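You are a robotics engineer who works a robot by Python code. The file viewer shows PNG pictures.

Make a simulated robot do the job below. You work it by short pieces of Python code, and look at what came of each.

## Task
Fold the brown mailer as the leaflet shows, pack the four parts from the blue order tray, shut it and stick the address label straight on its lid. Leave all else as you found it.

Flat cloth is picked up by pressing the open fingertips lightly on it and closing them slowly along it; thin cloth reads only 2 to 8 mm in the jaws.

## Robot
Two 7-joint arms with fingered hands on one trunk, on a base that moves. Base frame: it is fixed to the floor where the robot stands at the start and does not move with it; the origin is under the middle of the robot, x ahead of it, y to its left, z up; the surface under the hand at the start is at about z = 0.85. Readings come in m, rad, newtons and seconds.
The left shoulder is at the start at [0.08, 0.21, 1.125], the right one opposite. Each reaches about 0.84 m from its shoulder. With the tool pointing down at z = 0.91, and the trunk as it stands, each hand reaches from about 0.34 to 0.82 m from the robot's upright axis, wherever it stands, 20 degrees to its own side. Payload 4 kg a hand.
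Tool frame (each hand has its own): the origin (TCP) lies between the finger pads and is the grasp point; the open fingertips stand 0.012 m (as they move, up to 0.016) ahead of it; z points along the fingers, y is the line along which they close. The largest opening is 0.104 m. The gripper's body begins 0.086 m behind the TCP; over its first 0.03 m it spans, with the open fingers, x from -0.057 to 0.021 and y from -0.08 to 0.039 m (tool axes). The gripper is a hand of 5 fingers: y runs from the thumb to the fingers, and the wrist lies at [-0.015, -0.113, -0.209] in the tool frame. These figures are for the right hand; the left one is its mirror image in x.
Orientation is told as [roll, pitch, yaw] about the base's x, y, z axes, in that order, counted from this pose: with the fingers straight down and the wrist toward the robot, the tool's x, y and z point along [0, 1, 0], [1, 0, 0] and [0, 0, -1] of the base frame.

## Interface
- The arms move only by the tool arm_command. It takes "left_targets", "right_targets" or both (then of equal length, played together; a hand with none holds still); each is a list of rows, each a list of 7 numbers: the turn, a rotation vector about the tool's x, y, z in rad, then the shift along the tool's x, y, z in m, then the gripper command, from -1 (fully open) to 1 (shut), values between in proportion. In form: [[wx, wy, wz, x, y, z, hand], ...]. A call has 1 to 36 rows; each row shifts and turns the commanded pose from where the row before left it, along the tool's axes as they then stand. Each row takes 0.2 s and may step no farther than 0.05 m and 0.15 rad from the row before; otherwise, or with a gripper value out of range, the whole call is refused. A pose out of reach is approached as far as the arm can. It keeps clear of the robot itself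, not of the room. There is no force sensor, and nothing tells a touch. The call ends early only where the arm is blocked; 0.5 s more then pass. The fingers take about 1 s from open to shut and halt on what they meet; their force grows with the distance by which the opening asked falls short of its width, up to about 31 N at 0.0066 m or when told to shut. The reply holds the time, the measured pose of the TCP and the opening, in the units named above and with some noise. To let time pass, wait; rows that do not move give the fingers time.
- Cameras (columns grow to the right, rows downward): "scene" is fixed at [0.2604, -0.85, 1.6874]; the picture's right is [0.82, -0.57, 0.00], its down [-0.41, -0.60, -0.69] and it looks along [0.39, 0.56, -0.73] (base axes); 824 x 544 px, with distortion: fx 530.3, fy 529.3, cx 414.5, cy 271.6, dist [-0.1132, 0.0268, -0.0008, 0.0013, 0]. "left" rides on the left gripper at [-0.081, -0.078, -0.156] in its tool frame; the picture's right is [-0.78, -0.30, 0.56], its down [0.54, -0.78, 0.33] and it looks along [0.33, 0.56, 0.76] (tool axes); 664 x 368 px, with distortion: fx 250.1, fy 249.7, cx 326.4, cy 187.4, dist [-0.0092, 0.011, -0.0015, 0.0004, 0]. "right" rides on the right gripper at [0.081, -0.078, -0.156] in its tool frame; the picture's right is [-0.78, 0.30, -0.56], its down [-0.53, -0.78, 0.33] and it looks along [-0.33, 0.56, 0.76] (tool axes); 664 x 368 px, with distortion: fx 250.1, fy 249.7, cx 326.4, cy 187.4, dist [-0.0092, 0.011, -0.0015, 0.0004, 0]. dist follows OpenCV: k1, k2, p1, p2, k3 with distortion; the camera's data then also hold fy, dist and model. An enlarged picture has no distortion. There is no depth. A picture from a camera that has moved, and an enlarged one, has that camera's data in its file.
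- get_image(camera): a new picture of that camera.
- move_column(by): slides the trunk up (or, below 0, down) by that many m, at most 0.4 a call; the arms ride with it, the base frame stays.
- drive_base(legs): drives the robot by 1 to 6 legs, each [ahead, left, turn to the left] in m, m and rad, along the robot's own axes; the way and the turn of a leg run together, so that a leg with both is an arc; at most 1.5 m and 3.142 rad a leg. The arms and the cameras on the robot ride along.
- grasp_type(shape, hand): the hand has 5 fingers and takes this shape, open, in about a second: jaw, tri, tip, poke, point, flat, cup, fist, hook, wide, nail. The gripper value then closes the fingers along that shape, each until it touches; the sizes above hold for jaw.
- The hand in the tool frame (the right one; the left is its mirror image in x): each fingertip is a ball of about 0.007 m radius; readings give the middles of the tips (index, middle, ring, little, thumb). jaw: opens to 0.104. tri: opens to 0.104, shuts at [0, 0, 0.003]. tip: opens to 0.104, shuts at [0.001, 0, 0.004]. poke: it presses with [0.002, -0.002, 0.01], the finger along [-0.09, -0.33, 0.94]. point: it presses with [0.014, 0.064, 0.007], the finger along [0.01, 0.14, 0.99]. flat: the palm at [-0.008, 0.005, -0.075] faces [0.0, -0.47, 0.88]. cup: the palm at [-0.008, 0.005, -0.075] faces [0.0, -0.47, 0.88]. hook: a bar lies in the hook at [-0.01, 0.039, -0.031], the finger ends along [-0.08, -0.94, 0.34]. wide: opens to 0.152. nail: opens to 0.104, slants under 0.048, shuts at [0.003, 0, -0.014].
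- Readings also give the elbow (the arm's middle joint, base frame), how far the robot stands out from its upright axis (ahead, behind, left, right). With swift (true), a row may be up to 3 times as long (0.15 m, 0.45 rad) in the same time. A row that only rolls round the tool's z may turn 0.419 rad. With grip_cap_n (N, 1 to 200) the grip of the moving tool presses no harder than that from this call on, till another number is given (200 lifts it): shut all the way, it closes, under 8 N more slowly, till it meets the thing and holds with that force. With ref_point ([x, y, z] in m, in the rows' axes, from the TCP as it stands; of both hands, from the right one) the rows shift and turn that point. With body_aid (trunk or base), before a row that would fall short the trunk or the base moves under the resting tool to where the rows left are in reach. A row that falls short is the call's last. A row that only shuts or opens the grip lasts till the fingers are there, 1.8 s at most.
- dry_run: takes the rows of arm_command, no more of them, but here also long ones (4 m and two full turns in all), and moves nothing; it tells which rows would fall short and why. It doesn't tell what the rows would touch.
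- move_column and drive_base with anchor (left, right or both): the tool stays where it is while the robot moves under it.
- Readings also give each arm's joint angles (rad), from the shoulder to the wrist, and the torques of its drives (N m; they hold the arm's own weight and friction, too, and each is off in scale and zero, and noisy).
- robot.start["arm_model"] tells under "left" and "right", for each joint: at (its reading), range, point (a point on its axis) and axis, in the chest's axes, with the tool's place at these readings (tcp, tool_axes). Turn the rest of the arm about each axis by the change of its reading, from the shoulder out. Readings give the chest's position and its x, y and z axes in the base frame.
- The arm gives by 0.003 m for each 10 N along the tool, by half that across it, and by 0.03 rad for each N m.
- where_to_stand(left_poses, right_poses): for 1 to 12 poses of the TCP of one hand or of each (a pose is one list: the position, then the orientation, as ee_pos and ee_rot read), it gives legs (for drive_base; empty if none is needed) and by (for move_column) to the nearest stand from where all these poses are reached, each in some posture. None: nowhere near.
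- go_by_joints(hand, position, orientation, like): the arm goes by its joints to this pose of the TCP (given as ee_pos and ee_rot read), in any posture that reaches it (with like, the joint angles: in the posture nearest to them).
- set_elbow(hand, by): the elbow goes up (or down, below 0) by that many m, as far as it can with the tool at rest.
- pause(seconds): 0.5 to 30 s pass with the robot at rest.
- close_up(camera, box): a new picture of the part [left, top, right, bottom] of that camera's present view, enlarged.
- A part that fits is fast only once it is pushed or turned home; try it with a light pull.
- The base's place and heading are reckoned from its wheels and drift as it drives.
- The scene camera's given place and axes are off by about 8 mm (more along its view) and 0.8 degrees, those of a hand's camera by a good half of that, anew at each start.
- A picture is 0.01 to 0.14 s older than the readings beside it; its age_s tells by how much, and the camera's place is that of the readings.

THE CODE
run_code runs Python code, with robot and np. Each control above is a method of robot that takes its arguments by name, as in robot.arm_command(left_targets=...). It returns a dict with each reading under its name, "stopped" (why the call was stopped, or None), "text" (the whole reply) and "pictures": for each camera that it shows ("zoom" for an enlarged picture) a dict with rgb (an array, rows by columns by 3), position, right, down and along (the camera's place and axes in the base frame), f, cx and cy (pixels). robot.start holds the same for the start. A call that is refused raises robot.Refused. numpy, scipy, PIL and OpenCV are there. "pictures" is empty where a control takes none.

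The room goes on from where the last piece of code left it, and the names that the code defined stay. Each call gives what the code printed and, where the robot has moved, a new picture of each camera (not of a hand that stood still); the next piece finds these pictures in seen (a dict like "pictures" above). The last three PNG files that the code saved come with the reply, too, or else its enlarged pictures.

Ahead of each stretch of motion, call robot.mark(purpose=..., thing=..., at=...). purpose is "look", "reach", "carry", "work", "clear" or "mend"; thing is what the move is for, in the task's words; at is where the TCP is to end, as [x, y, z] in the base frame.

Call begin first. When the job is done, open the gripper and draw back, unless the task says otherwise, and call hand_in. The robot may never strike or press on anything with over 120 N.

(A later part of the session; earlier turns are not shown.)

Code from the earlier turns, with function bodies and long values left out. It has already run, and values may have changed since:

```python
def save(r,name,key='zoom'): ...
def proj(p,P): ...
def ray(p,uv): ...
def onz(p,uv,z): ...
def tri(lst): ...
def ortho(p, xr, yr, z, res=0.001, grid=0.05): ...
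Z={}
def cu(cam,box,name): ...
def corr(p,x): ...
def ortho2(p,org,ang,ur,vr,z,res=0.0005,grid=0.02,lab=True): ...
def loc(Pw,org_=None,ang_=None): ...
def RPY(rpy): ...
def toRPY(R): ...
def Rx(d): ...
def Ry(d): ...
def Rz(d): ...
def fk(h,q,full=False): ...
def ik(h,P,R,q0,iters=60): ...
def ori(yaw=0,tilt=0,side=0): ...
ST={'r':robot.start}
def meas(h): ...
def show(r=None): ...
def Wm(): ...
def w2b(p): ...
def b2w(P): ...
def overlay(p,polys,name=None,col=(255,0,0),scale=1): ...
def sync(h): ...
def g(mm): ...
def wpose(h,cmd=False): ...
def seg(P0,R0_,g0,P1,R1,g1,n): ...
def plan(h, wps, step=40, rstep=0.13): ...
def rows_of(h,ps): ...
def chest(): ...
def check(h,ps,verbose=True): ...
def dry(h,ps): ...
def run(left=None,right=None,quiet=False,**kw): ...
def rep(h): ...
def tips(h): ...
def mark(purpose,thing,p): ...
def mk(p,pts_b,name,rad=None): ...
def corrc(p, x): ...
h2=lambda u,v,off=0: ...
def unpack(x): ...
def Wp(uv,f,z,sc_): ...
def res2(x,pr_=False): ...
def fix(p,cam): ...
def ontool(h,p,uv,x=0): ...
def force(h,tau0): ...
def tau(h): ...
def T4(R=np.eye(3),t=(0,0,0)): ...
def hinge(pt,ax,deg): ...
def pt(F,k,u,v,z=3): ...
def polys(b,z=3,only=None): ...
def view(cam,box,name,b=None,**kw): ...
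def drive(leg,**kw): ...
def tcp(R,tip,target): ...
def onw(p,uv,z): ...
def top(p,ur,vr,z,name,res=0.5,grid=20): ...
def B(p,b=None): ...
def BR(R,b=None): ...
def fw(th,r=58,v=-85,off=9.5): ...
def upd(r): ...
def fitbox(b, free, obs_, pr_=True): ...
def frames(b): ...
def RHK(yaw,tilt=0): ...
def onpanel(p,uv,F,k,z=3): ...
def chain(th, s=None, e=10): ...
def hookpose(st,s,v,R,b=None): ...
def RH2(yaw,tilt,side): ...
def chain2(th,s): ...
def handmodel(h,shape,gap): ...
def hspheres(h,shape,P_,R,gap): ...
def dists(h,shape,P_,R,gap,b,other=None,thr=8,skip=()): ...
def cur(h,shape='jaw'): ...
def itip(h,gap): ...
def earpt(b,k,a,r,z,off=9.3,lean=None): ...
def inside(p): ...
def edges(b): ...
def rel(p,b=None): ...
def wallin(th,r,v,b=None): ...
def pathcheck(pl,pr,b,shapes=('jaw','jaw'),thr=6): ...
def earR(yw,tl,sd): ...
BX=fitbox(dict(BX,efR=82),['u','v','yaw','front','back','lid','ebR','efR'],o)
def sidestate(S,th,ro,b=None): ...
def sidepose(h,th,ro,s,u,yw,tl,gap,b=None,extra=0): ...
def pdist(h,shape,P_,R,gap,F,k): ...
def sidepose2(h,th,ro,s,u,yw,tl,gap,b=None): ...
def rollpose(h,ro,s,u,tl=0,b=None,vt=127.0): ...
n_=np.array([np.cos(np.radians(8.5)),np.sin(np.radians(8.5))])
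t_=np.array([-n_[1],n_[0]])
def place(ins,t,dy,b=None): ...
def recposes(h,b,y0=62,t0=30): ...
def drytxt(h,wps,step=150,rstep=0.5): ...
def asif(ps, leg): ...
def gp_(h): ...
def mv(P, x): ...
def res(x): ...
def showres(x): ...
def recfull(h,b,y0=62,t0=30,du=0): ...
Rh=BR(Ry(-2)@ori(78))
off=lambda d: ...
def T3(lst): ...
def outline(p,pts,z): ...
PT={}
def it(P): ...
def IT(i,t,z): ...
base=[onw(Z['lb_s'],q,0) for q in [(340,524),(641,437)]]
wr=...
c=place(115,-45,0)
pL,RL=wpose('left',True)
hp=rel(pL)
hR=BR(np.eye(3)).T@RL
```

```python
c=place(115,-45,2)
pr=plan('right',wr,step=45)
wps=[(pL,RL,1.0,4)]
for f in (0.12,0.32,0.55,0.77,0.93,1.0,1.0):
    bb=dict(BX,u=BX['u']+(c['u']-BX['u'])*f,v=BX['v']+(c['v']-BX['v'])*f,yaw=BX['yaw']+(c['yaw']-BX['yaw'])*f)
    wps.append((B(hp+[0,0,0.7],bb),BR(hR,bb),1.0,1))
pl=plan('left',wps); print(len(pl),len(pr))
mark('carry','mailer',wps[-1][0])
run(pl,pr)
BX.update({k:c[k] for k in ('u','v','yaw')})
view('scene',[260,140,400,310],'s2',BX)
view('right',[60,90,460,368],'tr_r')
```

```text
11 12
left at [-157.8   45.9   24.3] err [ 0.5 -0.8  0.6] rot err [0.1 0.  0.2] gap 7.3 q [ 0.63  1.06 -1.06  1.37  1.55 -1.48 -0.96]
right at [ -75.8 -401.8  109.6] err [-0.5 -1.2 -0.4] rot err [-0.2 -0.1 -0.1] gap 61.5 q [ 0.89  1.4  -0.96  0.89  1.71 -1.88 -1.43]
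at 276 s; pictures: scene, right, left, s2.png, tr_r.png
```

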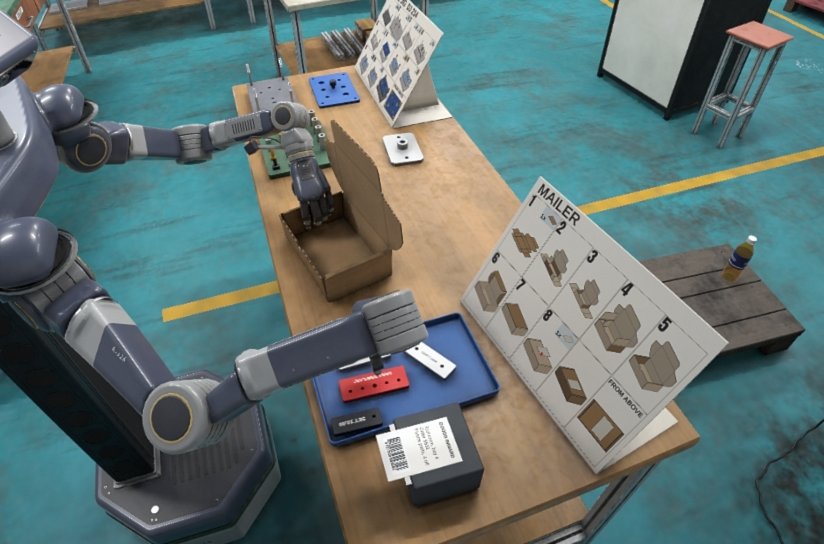

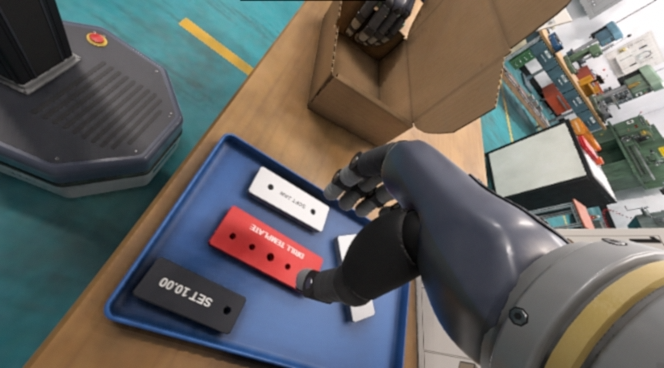

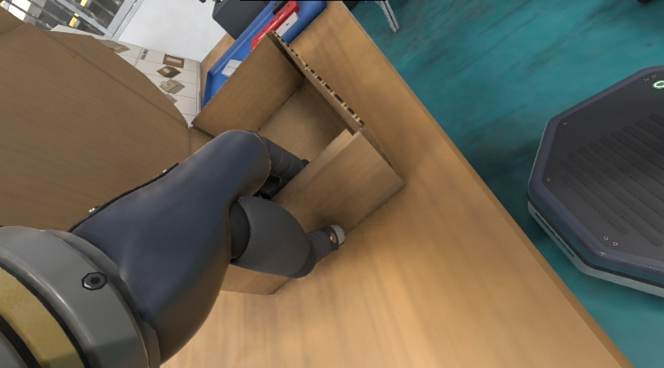

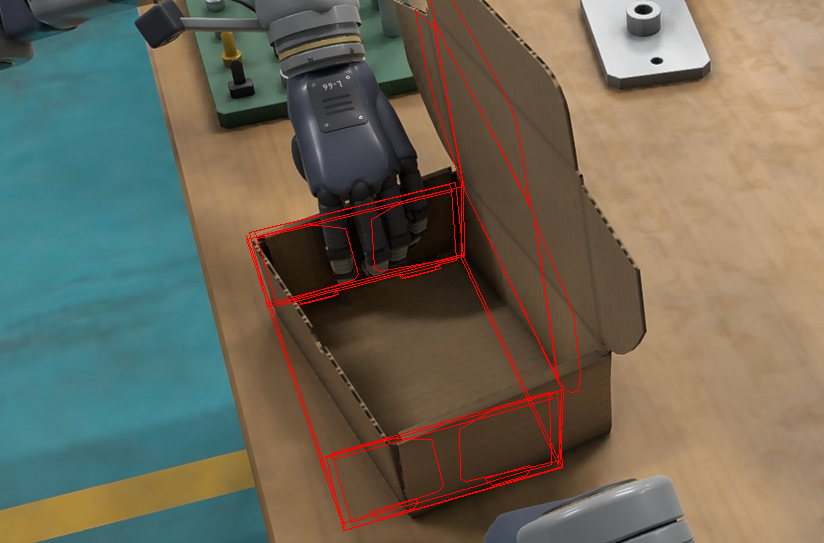

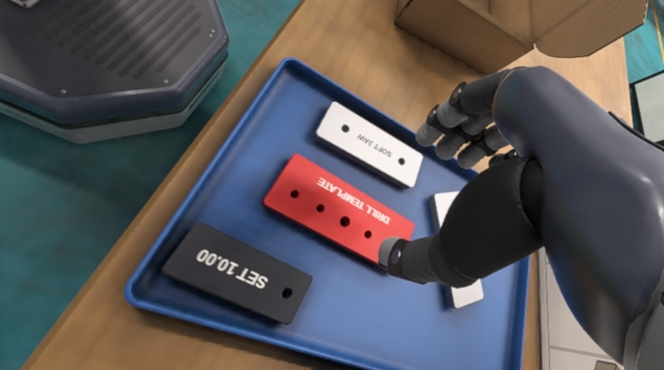

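```python
view('scene',[270,185,410,305],'s2')
view('right',[290,0,460,150],'r2')
view('left',[170,10,430,310],'l2')
```

```text
at 276 s; pictures: s2.png, r2.png, l2.png
```

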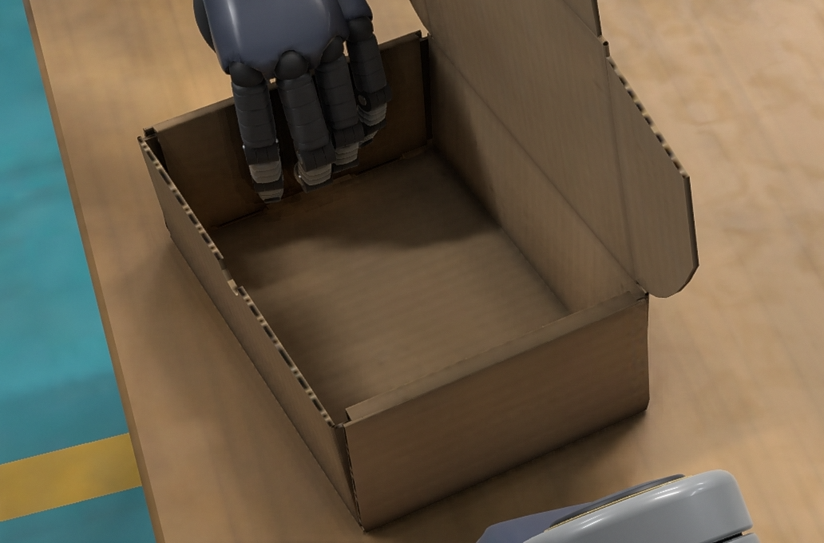

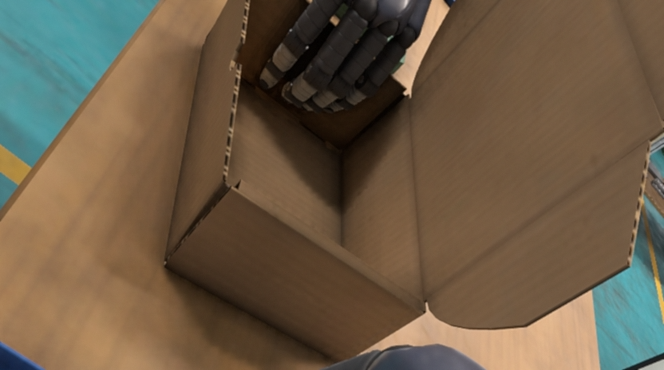

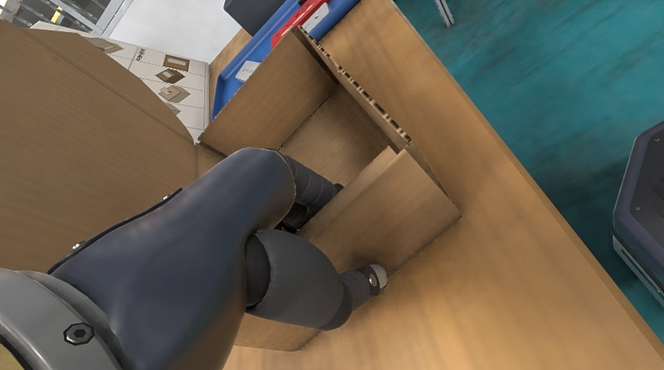

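```python
C={'botFR':[(Z['s2'],(364,531)),(Z['r2'],(165,265))],'topFR':[(Z['s2'],(345,426)),(Z['r2'],(232,189))],'topBR':[(Z['s2'],(648,302)),(Z['r2'],(425,312))],
'botFL':[(Z['s2'],(169,236)),(Z['l2'],(461,218))],'topFL':[(Z['s2'],(146,131)),(Z['l2'],(404,150))],'frontTL':[(Z['s2'],(139,139)),(Z['l2'],(410,141))],'frontTR':[(Z['s2'],(335,425)),(Z['r2'],(226,184)),(Z['l2'],(300,28))],
'wingR_tip':[(Z['s2'],(690,177)),(Z['r2'],(630,267))],'wingR_root':[(Z['s2'],(607,57)),(Z['r2'],(648,143))]}
for k,v in C.items():
    P,e=T3(v); print(k,np.round(P,1),round(e,1))
obs=[(p,uv,'sR',(-75,-116.5,0)) for p,uv in C['botFR']]+[(p,uv,'sR',(-75.3,-187.8,0)) for p,uv in C['topFR']]+[(p,uv,'sR',(75.3,-187.8,0)) for p,uv in C['topBR']]+[(p,uv,'sL',(-75,116.5,0)) for p,uv in C['botFL']]+[(p,uv,'sL',(-75.3,187.8,0)) for p,uv in C['topFL']]
obs+=[(p,uv,'front',(-145.3,112.5,1.5)) for p,uv in C['frontTL']]+[(p,uv,'front',(-145.3,-112.5,1.5)) for p,uv in C['frontTR']]+[(Z['s2'],(648,408),'sR',(75,-116.5,0))]
obs+=[(p,uv,'wR',(261,-166.7,1.5)) for p,uv in C['wingR_tip']]+[(p,uv,'wR',(284,-105,1.5)) for p,uv in C['wingR_root']]
b2=fitbox(dict(BX,yaw=20),['u','v','yaw','roll','pitch','z','front','lid'],obs)
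```

```text
botFR [-136.  -182.7   -5.9] 0.3
topFR [-135.9 -183.3   66.7] 0.1
topBR [   7.1 -136.6   71.6] 0.7
botFL [-216.9   27.5    2.6] 0.2
topFL [-216.8   26.    74.1] 1.3
frontTL [-220.3   21.9   73.1] 1.1
frontTR [-141.4 -186.6   69.3] 3.0
wingR_tip [  20.8 -184.4  186.5] 0.6
wingR_root [  -3.5 -127.7  208.3] 1.1
{'u': -106.3, 'v': -54.9, 'yaw': 20.7, 'roll': 0.2, 'pitch': -0.3, 'z': 0.3, 'front': 85.7, 'lid': 10.0} res [3.4 2.5 3.8 3.5 2.2 1.6 2.9 2.3 4.8 5.2 1.9 2.3 1.9 4.4 5.7 1.3 3.3 1.2
 2.4 3.7]
at 276 s; pictures: none, as the robot has not moved
```

```python
BX.update(u=-106.3,v=-54.9,yaw=20.7,front=86,lid=10)
view('right',[95,235,265,368],'tr_r1')
view('right',[195,125,355,300],'tr_r2')
view('right',[310,215,430,335],'tr_r3')
```

```text
at 276 s; pictures: tr_r1.png, tr_r2.png, tr_r3.png
```

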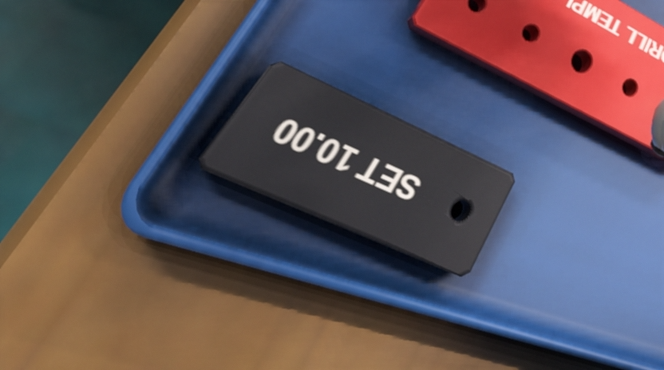

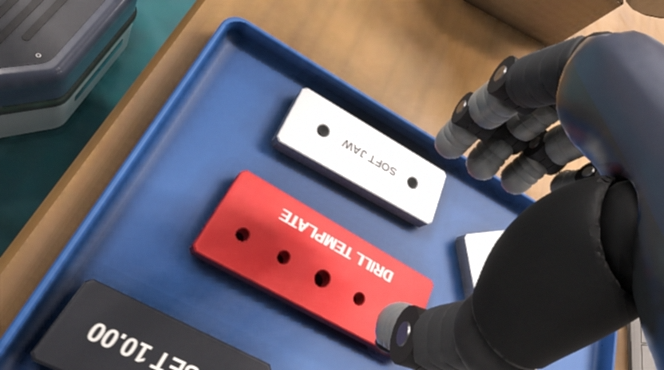

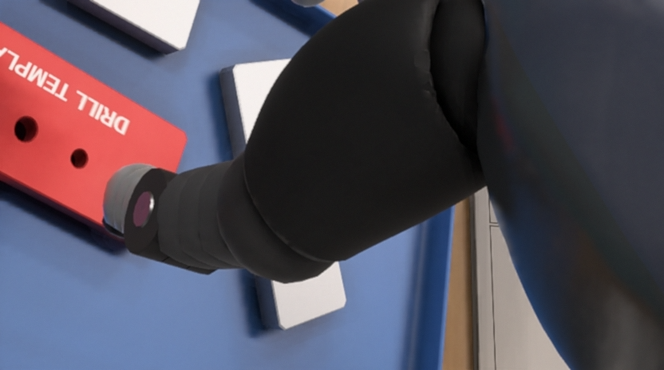

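```python
for nm,a,p,b_ in (('j1h1',(202,151),'tr_r2',(323,130)),('j1h2',(340,111),'tr_r2',(413,182)),('red1',(214,297),'tr_r2',(242,234)),('red3',(323,270),'tr_r2',(322,278)),('blk',(319,410),'tr_r1',(461,209)),('rimFL',(28,137),'tr_r2',(232,21)),('rimFR',(128,534),'tr_r1',(133,222))):
    P,e=T3([(Z['tr_s'],a),(Z[p],b_)]); print(nm,it(P),round(e,1))
for z in (13,):
    PT['blk_r']=outline(Z['tr_r1'],[(276,58),(517,175),(467,278),(197,163)],z)
    print([it(onw(Z['tr_r1'],q,z))[:2] for q in [(276,58),(517,175),(467,278),(197,163)]])
    print('red',[it(onw(Z['tr_r2'],q,z))[:2] for q in [(244,169),(192,247)]],[it(onw(Z['tr_r3'],q,z))[:2] for q in [(188,135)]])
PT['j1_r']=outline(Z['tr_r2'],[(304,86),(448,172),(430,225),(274,136)],16)
print([it(onw(Z['tr_r2'],q,16))[:2] for q in [(304,86),(448,172),(430,225),(274,136)]])
print('j2',[it(onw(Z['tr_r3'],q,16))[:2] for q in [(233,64),(280,330),(347,306)]],[it(onw(Z['tr_s'],q,16))[:2] for q in [(447,108),(632,240),(686,181),(501,54)]])
for z in (14,18):
  print(z,'right rim',[it(onw(Z['tr_r1'],q,z))[:2] for q in [(200,240),(200,254),(450,315),(450,328)]],'front rim',[it(onw(Z['tr_r1'],q,z))[:2] for q in [(200,105),(190,98)]],'left rim',[it(onw(Z['tr_r2'],q,z))[:2] for q in [(330,72),(327,78),(420,128),(417,134)]])
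```

```text
j1h1 (86.2, -321.3, 9.9) 1.7
j1h2 (147.3, -321.4, 9.7) 1.5
red1 (71.8, -393.2, 16.4) 1.8
red3 (116.5, -394.9, 13.1) 2.1
blk (97.0, -453.3, 14.7) 1.9
rimFL (19.7, -335.5, 75.2) 0.4
rimFR (18.2, -479.3, 20.2) 0.1
c [-115.2 -473.7   13. ] len 83.3 wid 31.4 ang 3.5 ins,t 65.7 -451.5
[(25.4, -432.2), (108.4, -439.3), (106.0, -470.9), (23.0, -463.4)]
red [(57.6, -364.3), (53.9, -406.9)] [(176.2, -373.4)]
c [ -86.9 -342.8   16. ] len 99.5 wid 35.6 ang 7.8 ins,t 113.1 -326.2
[(64.2, -308.3), (163.6, -308.5), (162.1, -345.2), (62.5, -342.8)]
j2 [(186.0, -339.6), (234.3, -425.6), (265.3, -408.5)] [(190.0, -337.8), (239.6, -424.0), (271.2, -405.5), (221.1, -319.1)]
14 right rim [(34.0, -479.6), (35.8, -482.5), (105.2, -480.9), (106.8, -483.9)] front rim [(15.5, -450.2), (12.5, -449.4)] left rim [(73.6, -290.2), (73.6, -294.8), (137.4, -290.4), (136.8, -295.3)]
18 right rim [(33.9, -479.3), (35.7, -482.2), (104.1, -480.6), (105.6, -483.6)] front rim [(15.8, -450.4), (12.7, -449.6)] left rim [(73.0, -292.9), (72.9, -297.4), (135.7, -293.1), (135.2, -298.0)]
at 276 s; pictures: none, as the robot has not moved
```

```python
print(ST['r']['right_finger_gap'],np.array(ST['r']['right_fingertips'])*1000)
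for gp in (104,80,60,50,40,30,10): print(gp,np.round(itip('right',gp),1))
hm=handmodel('right','jaw',50)
print(type(hm)); 
try:
    for k in hm: print(k if not hasattr(hm,'keys') else (k,hm[k]))
except Exception as e: print(e)
print(ST['r']['right_joint torques'])
```

```text
0.0615 [[  6.1  36.6   4.2]
 [-10.6  37.7   4. ]
 [-26.9  37.9   0.7]
 [-42.7  39.5 -11.5]
 [  0.7 -37.7   2.8]]
104 [ 6. 59.  3.]
80 [ 6.  47.   3.2]
60 [ 6.  37.   3.4]
50 [ 6.  32.   3.5]
40 [ 6.  27.   3.6]
30 [ 6.  22.   3.7]
10 [ 6.  12.   3.9]
<class 'tuple'>
['index', 'index', 'index', 'index', 'index', 'index', 'index', 'index', 'index', 'index_tip', 'middle', 'middle', 'middle', 'middle', 'middle', 'middle', 'middle', 'middle', 'middle', 'middle_tip', 'ring', 'ring', 'ring', 'ring', 'ring', 'ring', 'ring', 'ring', 'ring', 'ring_tip', 'little', 'little', 'little', 'little', 'little', 'little', 'little', 'little', 'little', 'little_tip', 'thumb', 'thumb', 'thumb', 'thumb', 'thumb', 'thumb', 'thumb', 'thumb', 'thumb', 'thumb', 'thumb', 'thumb', 'thumb_tip', 'palm', 'palm', 'palm', 'palm', 'palm_tip', 'palm', 'palm', 'palm', 'palm', 'palm_tip', 'palm', 'palm', 'palm', 'palm', 'palm_tip', 'flange', 'wrist', 'camera']
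[[   7.           22.          -72.        ]
 [   6.66666667   27.62820513  -59.1474359 ]
 [   6.33333333   33.25641026  -46.29487179]
 [   6.           38.88461538  -33.44230769]
 [   6.           38.23717949  -26.26923077]
 [   6.           37.58974359  -19.09615385]
 [   6.           36.94230769  -11.92307692]
 [   6.           35.29487179   -6.77564103]
 [   6.           33.6474359    -1.62820513]
 [   6.           32.            3.51923077]
 [ -12.           27.          -76.        ]
 [ -11.66666667   34.09615385  -63.30769231]
 [ -11.33333333   41.19230769  -50.61538462]
 [ -11.           48.28846154  -37.92307692]
 [ -11.           45.98717949  -29.58974359]
 [ -11.           43.68589744  -21.25641026]
 [ -11.           41.38461538  -12.92307692]
 [ -11.           38.25641026   -7.28205128]
 [ -11.           35.12820513   -1.64102564]
 [ -11.           32.            4.        ]
 [ -30.           25.          -76.        ]
 [ -29.33333333   31.42948718  -63.30769231]
 [ -28.66666667   37.85897436  -50.61538462]
 [ -28.           44.28846154  -37.92307692]
 [ -28.           42.65384615  -30.08333333]
 [ -28.           41.01923077  -22.24358974]
 [ -28.           39.38461538  -14.40384615]
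 [ -27.82692308   37.25641026   -9.6025641 ]
 [ -27.65384615   35.12820513   -4.80128205]
 [ -27.48076923   33.            0.        ]
 [ -47.           22.          -78.        ]
 [ -46.16025641   25.8974359   -67.62820513]
 [ -45.32051282   29.79487179  -57.25641026]
 [ -44.48076923   33.69230769  -46.88461538]
 [ -44.1474359    33.92307692  -41.04487179]
 [ -43.81410256   34.15384615  -35.20512821]
 [ -43.48076923   34.38461538  -29.36538462]
 [ -43.1474359    33.78846154  -24.69871795]
 [ -42.81410256   33.19230769  -20.03205128]
 [ -42.48076923   32.59615385  -15.36538462]
 [   0.          -45.         -100.        ]
 [   0.          -45.23076923  -90.        ]
 [   0.          -45.46153846  -80.        ]
 [   0.          -45.69230769  -70.        ]
 [   0.          -45.64102564  -62.64102564]
 [   0.          -45.58974359  -55.28205128]
 [   0.          -45.53846154  -47.92307692]
 [   0.          -43.62179487  -38.09615385]
 [   0.          -41.70512821  -28.26923077]
 [   0.          -39.78846154  -18.44230769]
 [   0.          -37.36538462  -11.45512821]
 [   0.          -34.94230769   -4.46794872]
 [   0.          -32.51923077    2.51923077]
 [   5.           16.          -85.        ]
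 [   5.            0.5         -95.        ]
 [   5.          -15.         -105.        ]
 [   3.          -30.         -117.5       ]
 [   1.          -45.         -130.        ]
 [ -17.           16.          -85.        ]
 [ -17.            0.5         -95.        ]
 [ -17.          -15.         -105.        ]
 [ -16.8         -30.         -117.5       ]
 [ -16.6         -45.         -130.        ]
 [ -40.           16.          -85.        ]
 [ -40.            0.5         -95.        ]
 [ -40.          -15.         -105.        ]
 [ -37.5         -30.         -117.5       ]
 [ -35.          -45.         -130.        ]
 [ -15.          -70.         -152.        ]
 [ -15.         -113.         -209.        ]
 [  87.          -88.         -170.        ]]
[10.          9.5         9.          8.5         8.16666667  7.83333333
  7.5         7.43333333  7.36666667  7.3        10.          9.5
  9.          8.5         8.16666667  7.83333333  7.5         7.43333333
  7.36666667  7.3        10.          9.5         9.          8.5
  8.16666667  7.83333333  7.5         7.43333333  7.36666667  7.3
 10.          9.5         9.          8.5         8.16666667  7.83333333
  7.5         7.43333333  7.36666667  7.3        17.         16.66666667
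 16.33333333 16.         14.33333333 12.66666667 11.         10.33333333
  9.66666667  9.          8.66666667  8.33333333  8.         16.
 17.         18.         19.         20.         16.         17.
 18.         19.         20.         16.         17.         18.
 19.         20.         42.         52.         27.        ]
[-1.31, 12.8, 4.17, 2.4, 0.79, 0.24, 0.06]
at 276 s; pictures: none, as the robot has not moved
```

```python
pL,RL=wpose('left',True); hp=rel(pL); hR=BR(np.eye(3)).T@RL; print(np.round(hp,1),np.round(hR[:,1],2))
c=place(120,-45,0)
wl=[]
for f in (0.25,0.55,0.85,1.0,1.0):
    bb=dict(BX,u=BX['u']+(c['u']-BX['u'])*f,v=BX['v']+(c['v']-BX['v'])*f,yaw=BX['yaw']+(c['yaw']-BX['yaw'])*f)
    wl.append((B(hp,bb),BR(hR,bb),1.0,1))
def book(h,down=30,yaw=0,b=None):
    s=1 if h=='left' else -1
    return BR(Rz(-s*yaw)@Rx(-s*(90-down))@ori(0),b)
wl2=[(B(hp+[0,-2,1],c),BR(hR,c),g(36),2),(B(hp+[-2,-2,35],c),BR(ori(-95,3),c),g(42),1),(B((-16,116,98),c),BR(ori(-88,3),c),g(46),1),(B((-15,165,125),c),BR(Rx(-12)@ori(-65),c),g(50)),(B((20,225,150),c),BR(Rx(-35)@ori(-32),c),g(50)),(B((110,225,172),c),book('left',30,0,c),g(50))]
for p,R,gg,*_ in wl2: print(np.round(p),dists('left','jaw',p,R,(1-gg)*52,c,thr=20))
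print(drytxt('left',wl+wl2,45,0.14))
def graspose(i,t,ang,z,back=4,tilt=1):
    R=ori(ang+90,tilt); a=np.array([np.cos(np.radians(ang)),np.sin(np.radians(ang)),0])
    return IT(i,t,z)-back*a,R
pg,Rg=graspose(116.3,-390.5,4.4,13.8)
wr=[(pg+[0,0,55],Rg,g(53),2),(pg+[0,0,22],Rg,g(51),1),(pg+[0,0,8],Rg,g(51),1),(pg,Rg,g(51),1),(pg,Rg,g(51),1)]
print(drytxt('right',wr,45,0.14))
```

```text
[-12.8 113.4  23.7] [-0.18 -0.98  0.09]
[-151.   45.   25.] {'base': ('middle_tip', 13), 'efL': ('thumb_tip', 14), 'ebL': ('thumb_tip', 18), 'wL': ('flange', 17), 'sL': ('thumb_tip', 10), 'rL': ('index', 13), 'iL': ('index', 13), 'bench': ('thumb_tip', 12)}
[-153.   44.   59.] {'efL': ('thumb_tip', 17), 'sL': ('thumb_tip', 14), 'rL': ('thumb', 19), 'iL': ('index_tip', 17)}
[-155.   49.   98.] {}
[-161.   97.  125.] {}
[-135.  162.  150.] {}
[-46. 175. 172.] {}
left dry: every row is in reach
right dry: every row is in reach
at 276 s; pictures: scene
```

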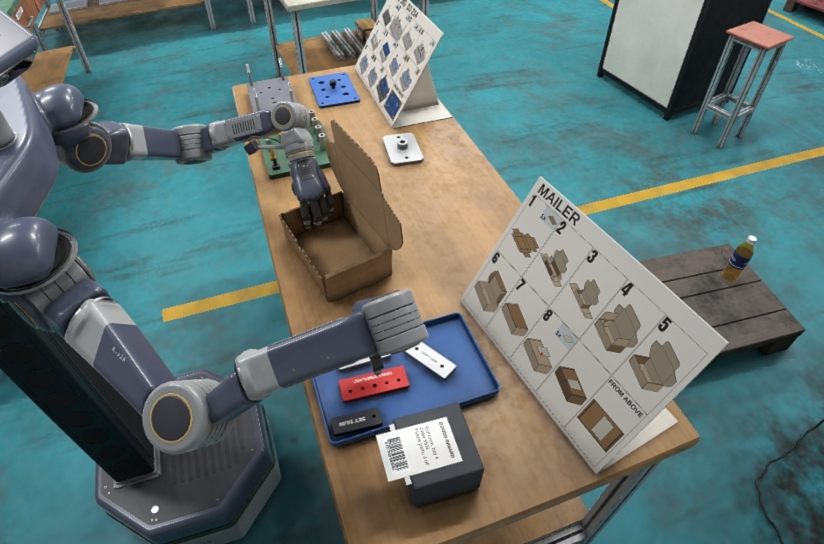

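```python
mark('reach','red drill template',pg)
run(plan('left',wl),plan('right',wr,step=45))
BX.update({k:c[k] for k in ('u','v','yaw')})
print([it(t) for t in tips('right')])
view('right',[240,130,400,330],'r2')
view('scene',[260,140,400,310],'s2',BX)
```

```text
left at [-152.7   45.8   25. ] err [-1.7 -0.8  1.3] rot err [ 0.1 -0.   0.1] gap 7.3 q [ 0.54  1.13 -1.06  1.19  1.65 -1.58 -1.2 ]
right at [ -79.3 -407.8   16.8] err [-1.1 -1.6  3. ] rot err [-0.5 -0.4  0.2] gap 51.5 q [ 0.92  1.23 -1.02  0.88  1.62 -1.77 -1.56]
[(106.6, -359.9, 13.3), (124.7, -359.9, 13.0), (140.5, -360.8, 15.8), (156.1, -359.8, 29.4), (109.0, -425.1, 13.1)]
at 278 s; pictures: scene, right, left, r2.png, s2.png
```

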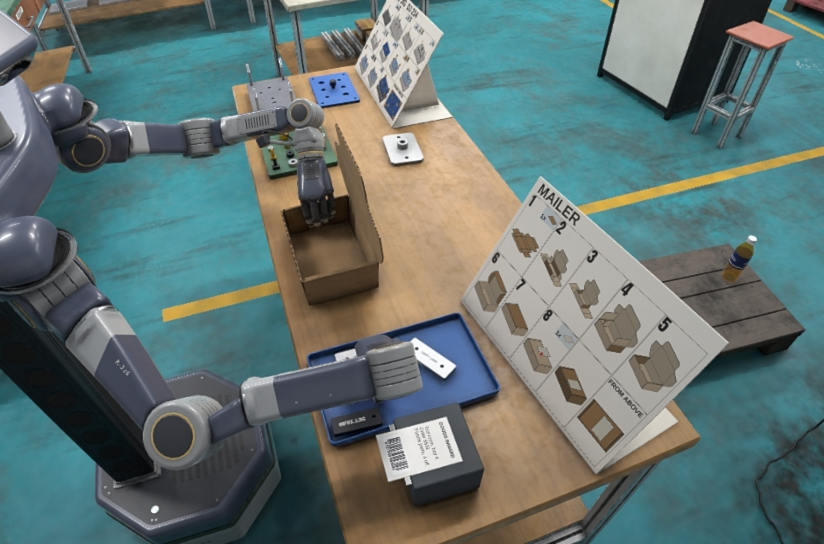

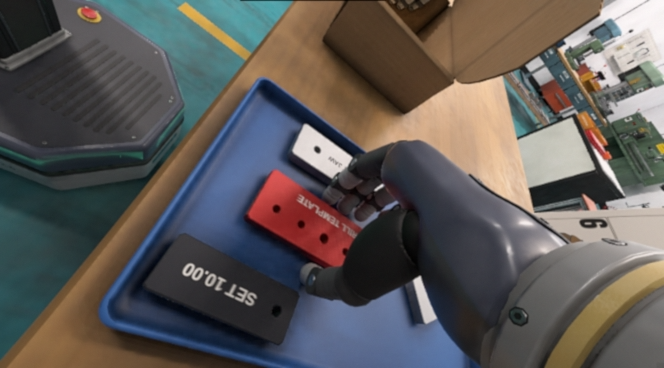

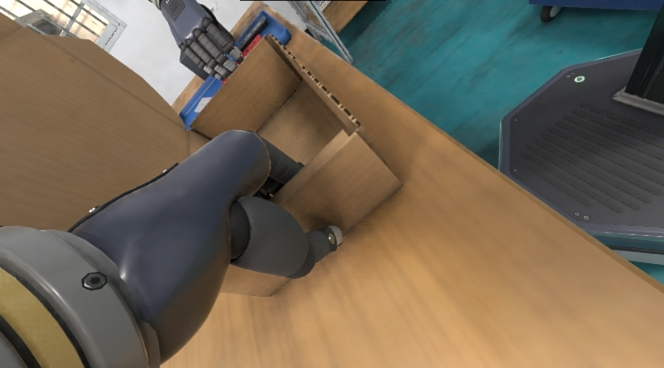

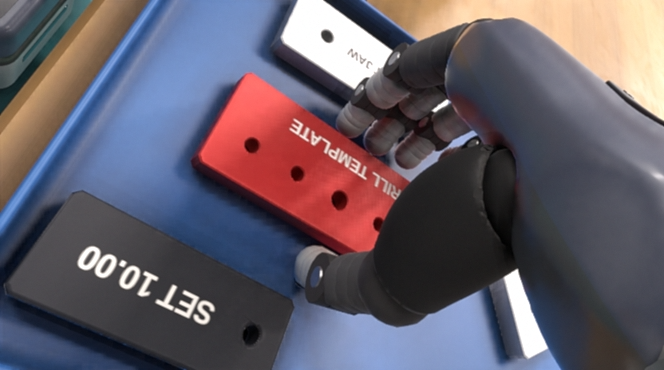

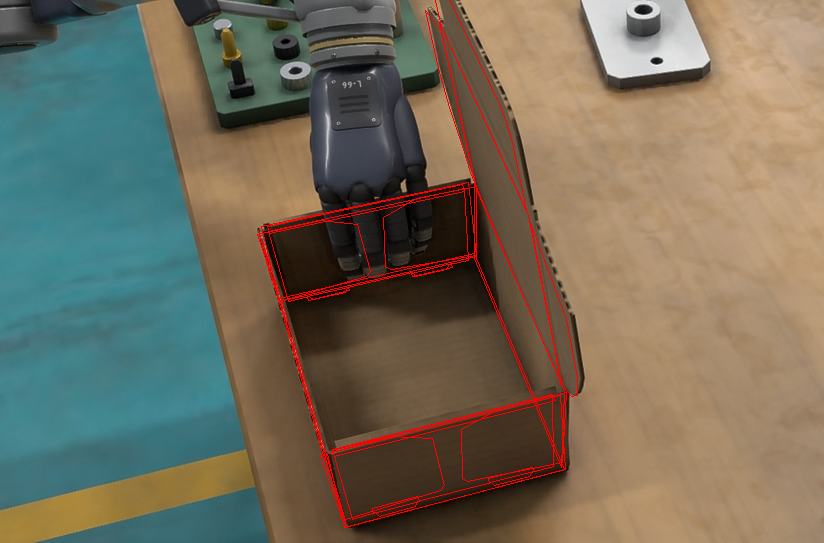

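```python
tau0=np.array(ST['r']['right_joint torques'])
pg2=pg+np.r_[t_*2.5,2.0]
wr=[(pg2,Rg,g(44),1),(pg2,Rg,1.0,3),(pg2+[0,0,10],Rg,1.0,1),(pg2+[0,0,45],Rg,1.0,1),(pg2+np.r_[t_*25,80],Rg,1.0,1),(pg2+np.r_[t_*60,94],Rg,1.0,1)]
mark('carry','red drill template',B((-8,38,20)))
run(plan('left',wl2,step=45,rstep=0.14),plan('right',wr,step=45),grip_cap_n=200)
print(np.array(ST['r']['right_fingertips'])*1000,ST['r']['right_joint torques'])
view('right',[220,130,420,330],'r2')
view('scene',[260,170,480,400],'s2',BX)
```

```text
left at [-45.6 174.4 171.7] err [ 0.5 -0.7 -0.3] rot err [0.1 0.1 0.1] gap 48.5 q [ 0.79  1.11 -0.77  1.16  1.61 -1.18  0.39]
right at [ -88.7 -346.3  110.3] err [-1.2 -1.8  0.5] rot err [ 0.  -0.2  0.1] gap 35.6 q [ 0.87  1.35 -0.96  1.08  1.73 -1.82 -1.26]
[[  4.4  27.7   4.2]
 [-11.5  28.    4.7]
 [-27.7  23.8   1.6]
 [-43.2  27.1 -12.2]
 [  0.  -23.9   2.1]] [-1.48, 12.8, 5.75, 2.2, 1.05, 0.4, 0.03]
at 282 s; pictures: scene, right, left, r2.png, s2.png
```

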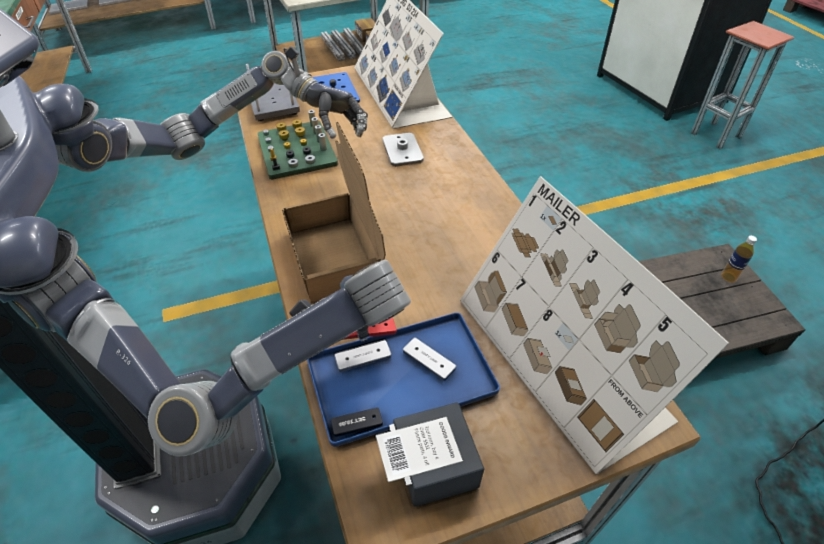

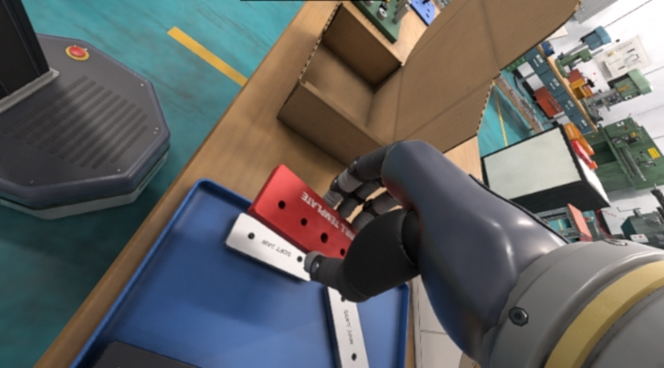

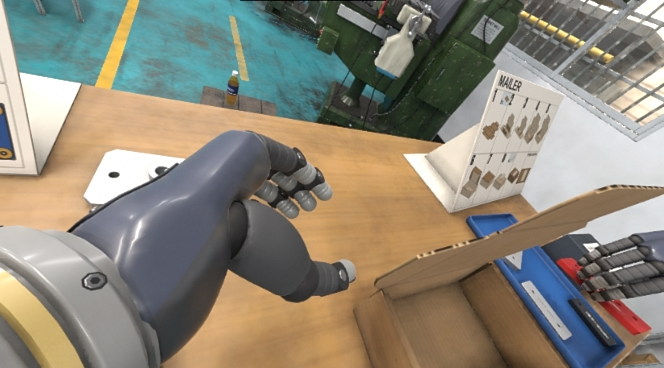

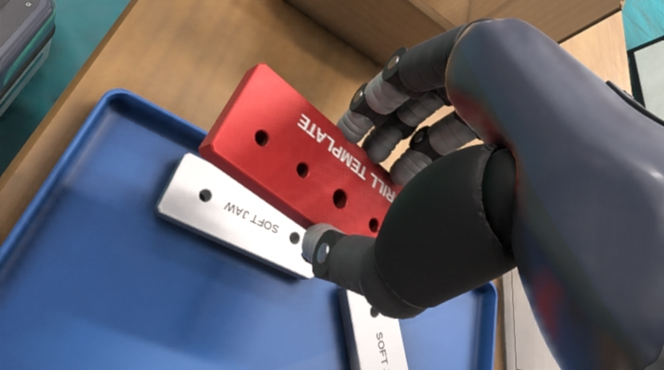

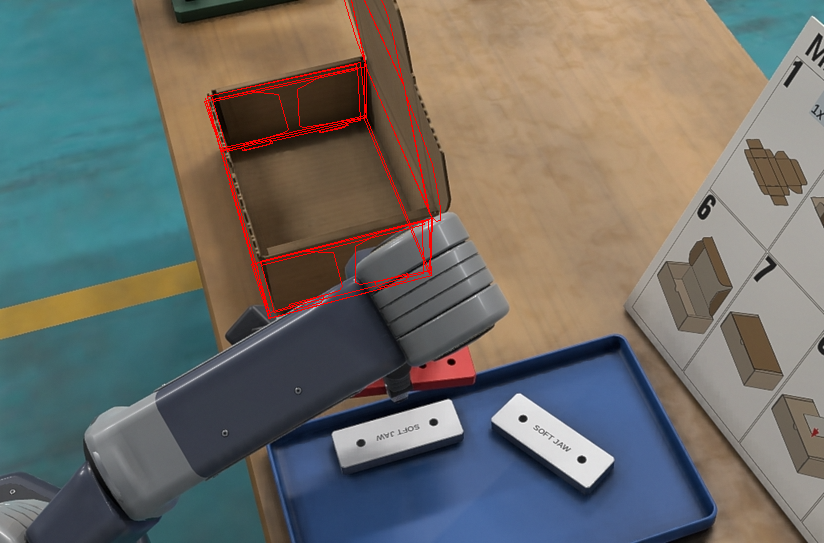

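```python
view('left',[540,240,664,350],'l2')
view('right',[235,150,365,280],'r2')
view('scene',[270,185,410,345],'s2')
```

```text
at 282 s; pictures: l2.png, r2.png, s2.png
```

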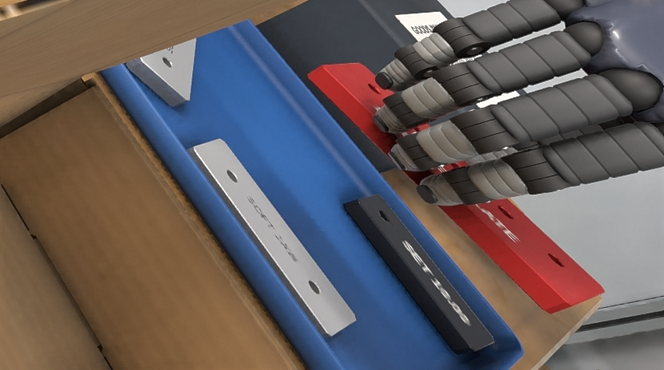

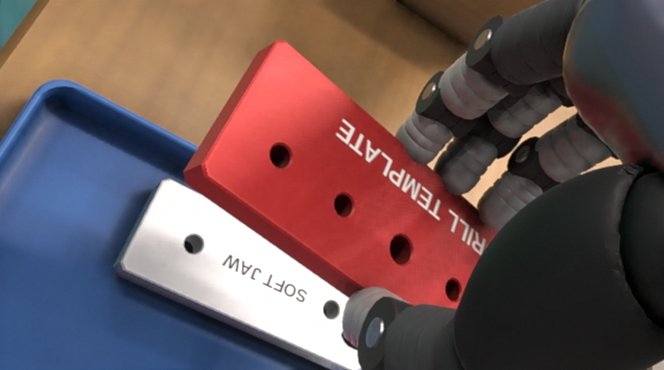

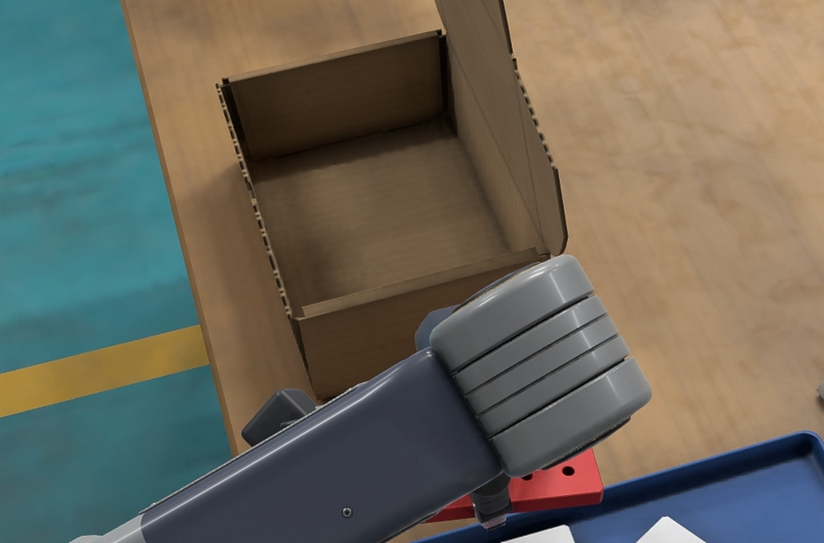

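```python
pT,RT=wpose('right')
def inhand(P): return np.round(RT.T@(P-pT),1)
pts={}
for nm,v in (('FL',[(Z['r2'],(279,38)),(Z['l2'],(569,305))]),('FR',[(Z['r2'],(198,171)),(Z['l2'],(606,291))]),('h1',[(Z['r2'],(281,155)),(Z['l2'],(556,260))]),('h2',[(Z['r2'],(343,204)),(Z['l2'],(504,212))]),('h4',[(Z['r2'],(453,289)),(Z['s2'],(528,477))]),('h5',[(Z['l2'],(372,86)),(Z['s2'],(568,470))]),('BR',[(Z['l2'],(360,62)),(Z['s2'],(604,488))]),
   ('j1h1',[(Z['r2'],(194,243)),(Z['l2'],(314,287))]),('j1h2',[(Z['r2'],(332,309)),(Z['l2'],(231,176))]),('blk',[(Z['tr_s'],(319,410)),(Z['l2'],(384,217))])):
    P,e=T3(v); pts[nm]=P; print(nm,it(P),inhand(P),round(e,1))
view('right',[270,0,420,150],'r3')
obs=[(Z['s2'],(300,319),'sR',(-75.3,-187.8,0)),(Z['s2'],(318,402),'sR',(-75,-116.5,0)),(Z['s2'],(222,79),'sL',(-75.3,187.8,0)),(Z['s2'],(441,29),'sL',(75.3,187.8,0)),(Z['s2'],(216,85),'front',(-145.3,112.5,1.5)),(Z['s2'],(290,319),'front',(-145.3,-112.5,1.5)),(Z['s2'],(557,168),'wR',(261,-166.7,1.5)),(Z['s2'],(514,56),'wR',(284,-105,1.5))]
b2=fitbox(BX,['u','v','yaw','front','lid'],obs)
view('right',[270,0,520,170],'r3',b2)
```

```text
FL (57.6, -302.2, 116.9) [55.  23.5 -6.4] 0.1
FR (53.2, -344.6, 117.9) [ 56.4 -19.2  -8.1] 0.1
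h1 (70.0, -330.5, 115.7) [40.6 -3.9 -5.6] 0.0
h2 (91.6, -332.4, 112.0) [19.  -4.4 -1.9] 0.4
h4 (140.2, -331.7, 98.9) [-29.4  -0.4  11.5] 1.9
h5 (159.7, -336.2, 104.1) [-49.1  -3.5   6.3] 1.4
BR (173.0, -352.3, 102.2) [-63.6 -18.6   8. ] 2.3
j1h1 (82.3, -326.7, 17.5) [29.  -1.1 92.7] 0.2
j1h2 (142.1, -327.2, 16.8) [-30.6   2.6  93.7] 0.0
blk (95.9, -453.8, 17.5) [   6.6 -126.9   90.5] 2.6
{'u': -116.0, 'v': -53.7, 'yaw': 9.7, 'front': 85.1, 'lid': 9.8} res [ 0.9  3.6  2.9  2.8  1.4  2.4  0.6 10.9]
at 282 s; pictures: r3.png
```

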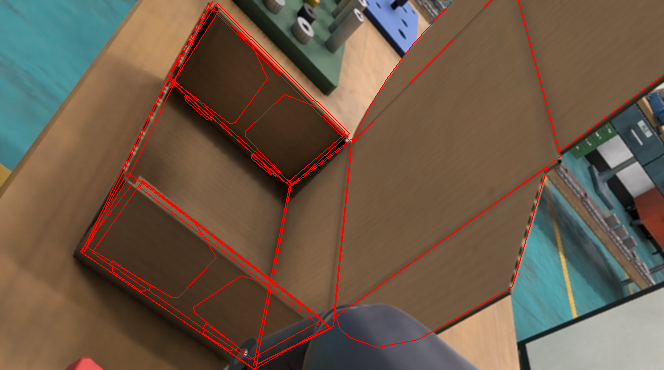

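```python
BX.update({k:b2[k] for k in ('u','v','yaw','front','lid')})
Rp=BR(Ry(-6)@ori(90,1))
print(np.round(BR(np.eye(3)).T@Rp@np.array([[56,0,-6.8],[-63,0,7.5]]).T,1).T)
wr=[(B((-6,-150,110)),BR(Ry(-3)@ori(88,1)),1.0),(B((-3,-20,108)),Rp,1.0),(B((-2,25,98)),Rp,1.0,1),(B((-2,38,70)),Rp,1.0,1),(B((-2,38,36)),Rp,1.0,1),(B((-2,38,21)),Rp,1.0,1),(B((-2,38,15.5)),Rp,1.0,1),(B((-2,38,15.5)),Rp,1.0,1)]
for p,R,gg,*_ in wr: print(np.round(rel(p)),dists('right','jaw',p,R,52,BX,other=cur('left'),thr=15))
mark('carry','red drill template',wr[-1][0])
run(None,plan('right',wr,step=42))
view('right',[200,100,440,340],'r2')
```

```text
[[-56.4  -0.1   0.9]
 [ 63.4   0.1  -0.9]]
[  -6. -150.  110.] {}
[ -3. -20. 108.] {}
[-2. 25. 98.] {}
[-2. 38. 70.] {}
[-2. 38. 36.] {'rL': ('middle', 14), 'iL': ('middle', 14)}
[-2. 38. 21.] {'base': ('thumb_tip', 7), 'iL': ('middle', 14), 'bench': ('thumb_tip', 10)}
[-2. 38. 16.] {'base': ('thumb_tip', 1), 'iL': ('middle', 14), 'bench': ('thumb_tip', 4)}
[-2. 38. 16.] {'base': ('thumb_tip', 1), 'iL': ('middle', 14), 'bench': ('thumb_tip', 4)}
right at [-124.5  -17.2   17.8] err [-0.2 -0.6  2.3] rot err [ 0.1 -0.2 -0.1] gap 35.5 q [ 0.3   1.17 -1.16  1.24  1.45 -1.26 -0.85]
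at 285 s; pictures: scene, right, r2.png
```

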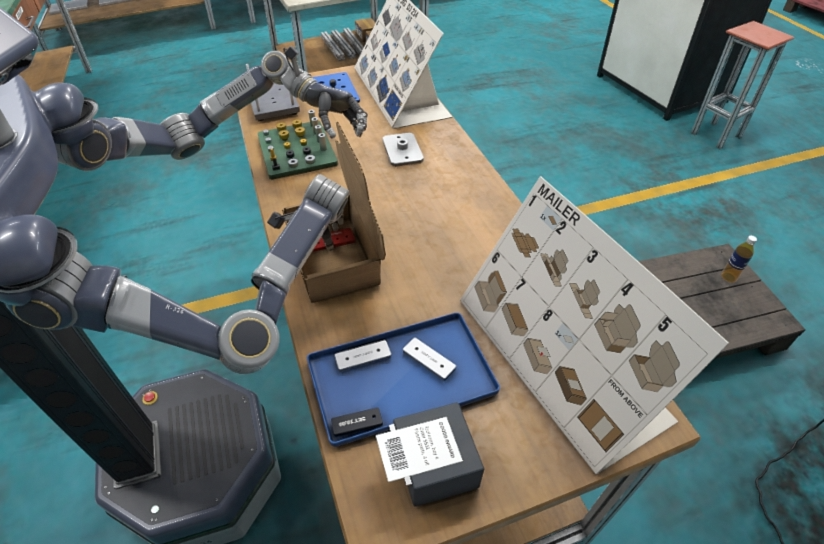

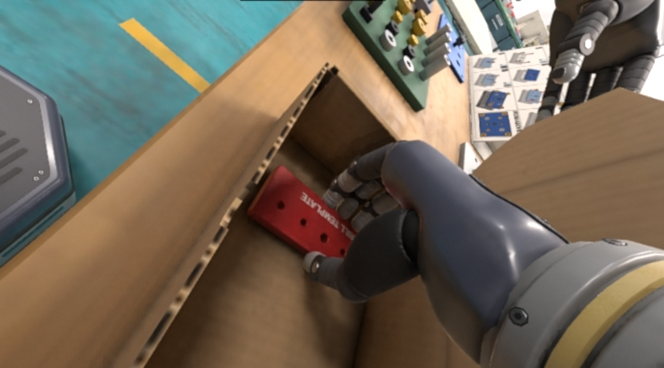

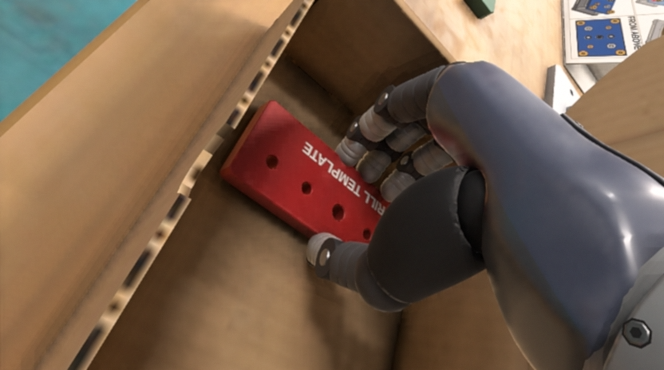

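```python
def graspose(i,t,ang,z,back=4,tilt=1,lean=0):
    R=Rz(ang)@Ry(lean)@ori(90,tilt); a=np.array([np.cos(np.radians(ang)),np.sin(np.radians(ang)),0])
    return IT(i,t,z)-back*a,R
pg,Rg=graspose(227.5,-372.5,-51.5,16,back=6,lean=2)
wr=[(B((-2,38,17)),Rp,g(55),2),(B((-3,37,45)),Rp,g(55),1),(B((-6,28,85)),Rp,g(55),1),(B((-8,-5,106)),Rp,g(55),1),(B((-12,-150,110)),BR(Ry(-2)@ori(75,1)),g(55)),(pg+[-25,45,88],Rz(8)@Rg,g(54)),(pg+[0,0,45],Rg,g(52)),(pg+[0,0,14],Rg,g(52),1),(pg,Rg,g(52),1),(pg,Rg,g(52),1)]
for p,R,gg,*_ in wr[:6]: print(np.round(rel(p)),dists('right','jaw',p,R,55,BX,thr=15))
t=drytxt('right',wr,45,0.14); print(t)
if 'every' in t:
    mark('clear','red drill template',wr[3][0])
    pr=plan('right',wr,step=45)
    run(None,pr[:5],quiet=True)
    mark('reach','white soft jaw',pg)
    run(None,pr[5:])
    print([it(t) for t in tips('right')])
    view('right',[200,100,440,340],'r2')
```

```text
[-2. 38. 17.] {'base': ('thumb_tip', 3), 'iL': ('middle', 13), 'bench': ('thumb_tip', 6)}
[-3. 37. 45.] {}
[-6. 28. 85.] {}
[ -8.  -5. 106.] {}
[ -12. -150.  110.] {}
[  74. -285.  104.] {}
right dry: every row is in reach
right at [  30.4 -368.    17.4] err [ 1.1 -1.   1.4] rot err [ 0.1  0.  -0.2] gap 51.9 q [ 0.84  1.2  -1.04  0.98  1.34 -1.21 -0.57]
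[(250.6, -346.7, 14.1), (259.5, -361.3, 13.0), (268.0, -374.2, 16.6), (276.7, -387.0, 29.2), (195.8, -385.3, 13.9)]
at 291 s; pictures: scene, right, r2.png
```

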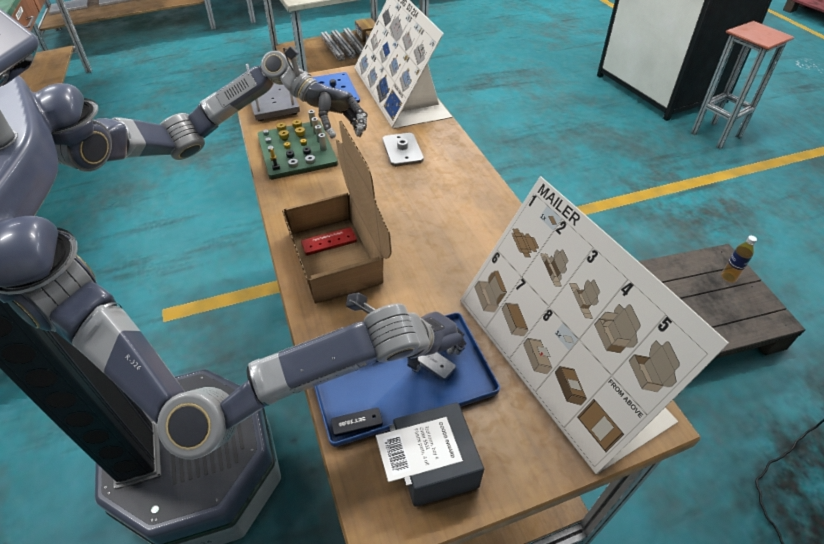

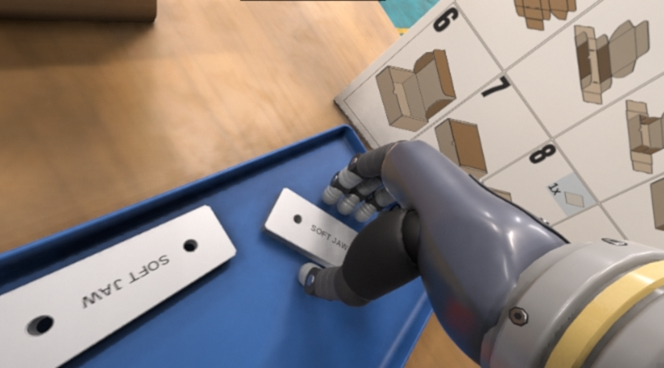

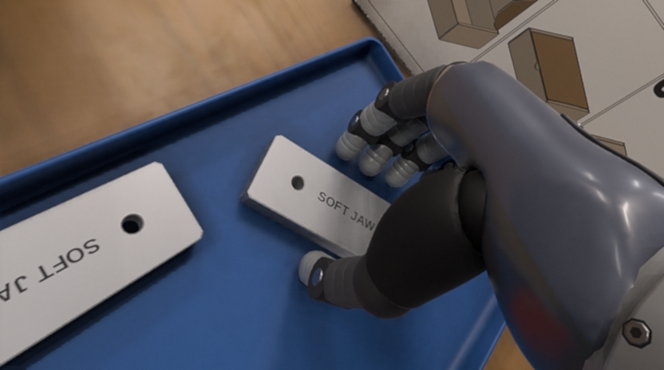

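```python
pg2=pg+[0,0,0.7]
wr=[(pg2,Rg,g(38),1),(pg2,Rg,1.0,3),(pg2+[0,0,10],Rg,1.0,1),(pg2+[-8,8,45],Rg,1.0,1),(pg2+[-38,30,78],Rz(8)@Rg,1.0,1),(pg2+[-70,55,94],Rz(16)@Rg,1.0,1)]
mark('carry','white soft jaw',B((-4,-38,18)))
run(None,plan('right',wr,step=48,rstep=0.145))
print(np.array(ST['r']['right_fingertips'])*1000)
view('right',[235,150,365,280],'r2')
view('scene',[270,185,410,305],'s2')
view('left',[340,230,664,368],'l2')
```

```text
right at [ -42.6 -312.9  111.5] err [-2.  -0.9  0.8] rot err [-0.1 -0.3  0.1] gap 28.1 q [ 0.89  1.3  -0.99  1.28  1.48 -1.47 -0.54]
[[  5.4  24.3   4.4]
 [-10.7  23.7   3.2]
 [-26.2  22.8   0.1]
 [-42.1  19.5 -11.9]
 [  0.8 -20.9   1.7]]
at 294 s; pictures: scene, right, r2.png, s2.png, l2.png
```

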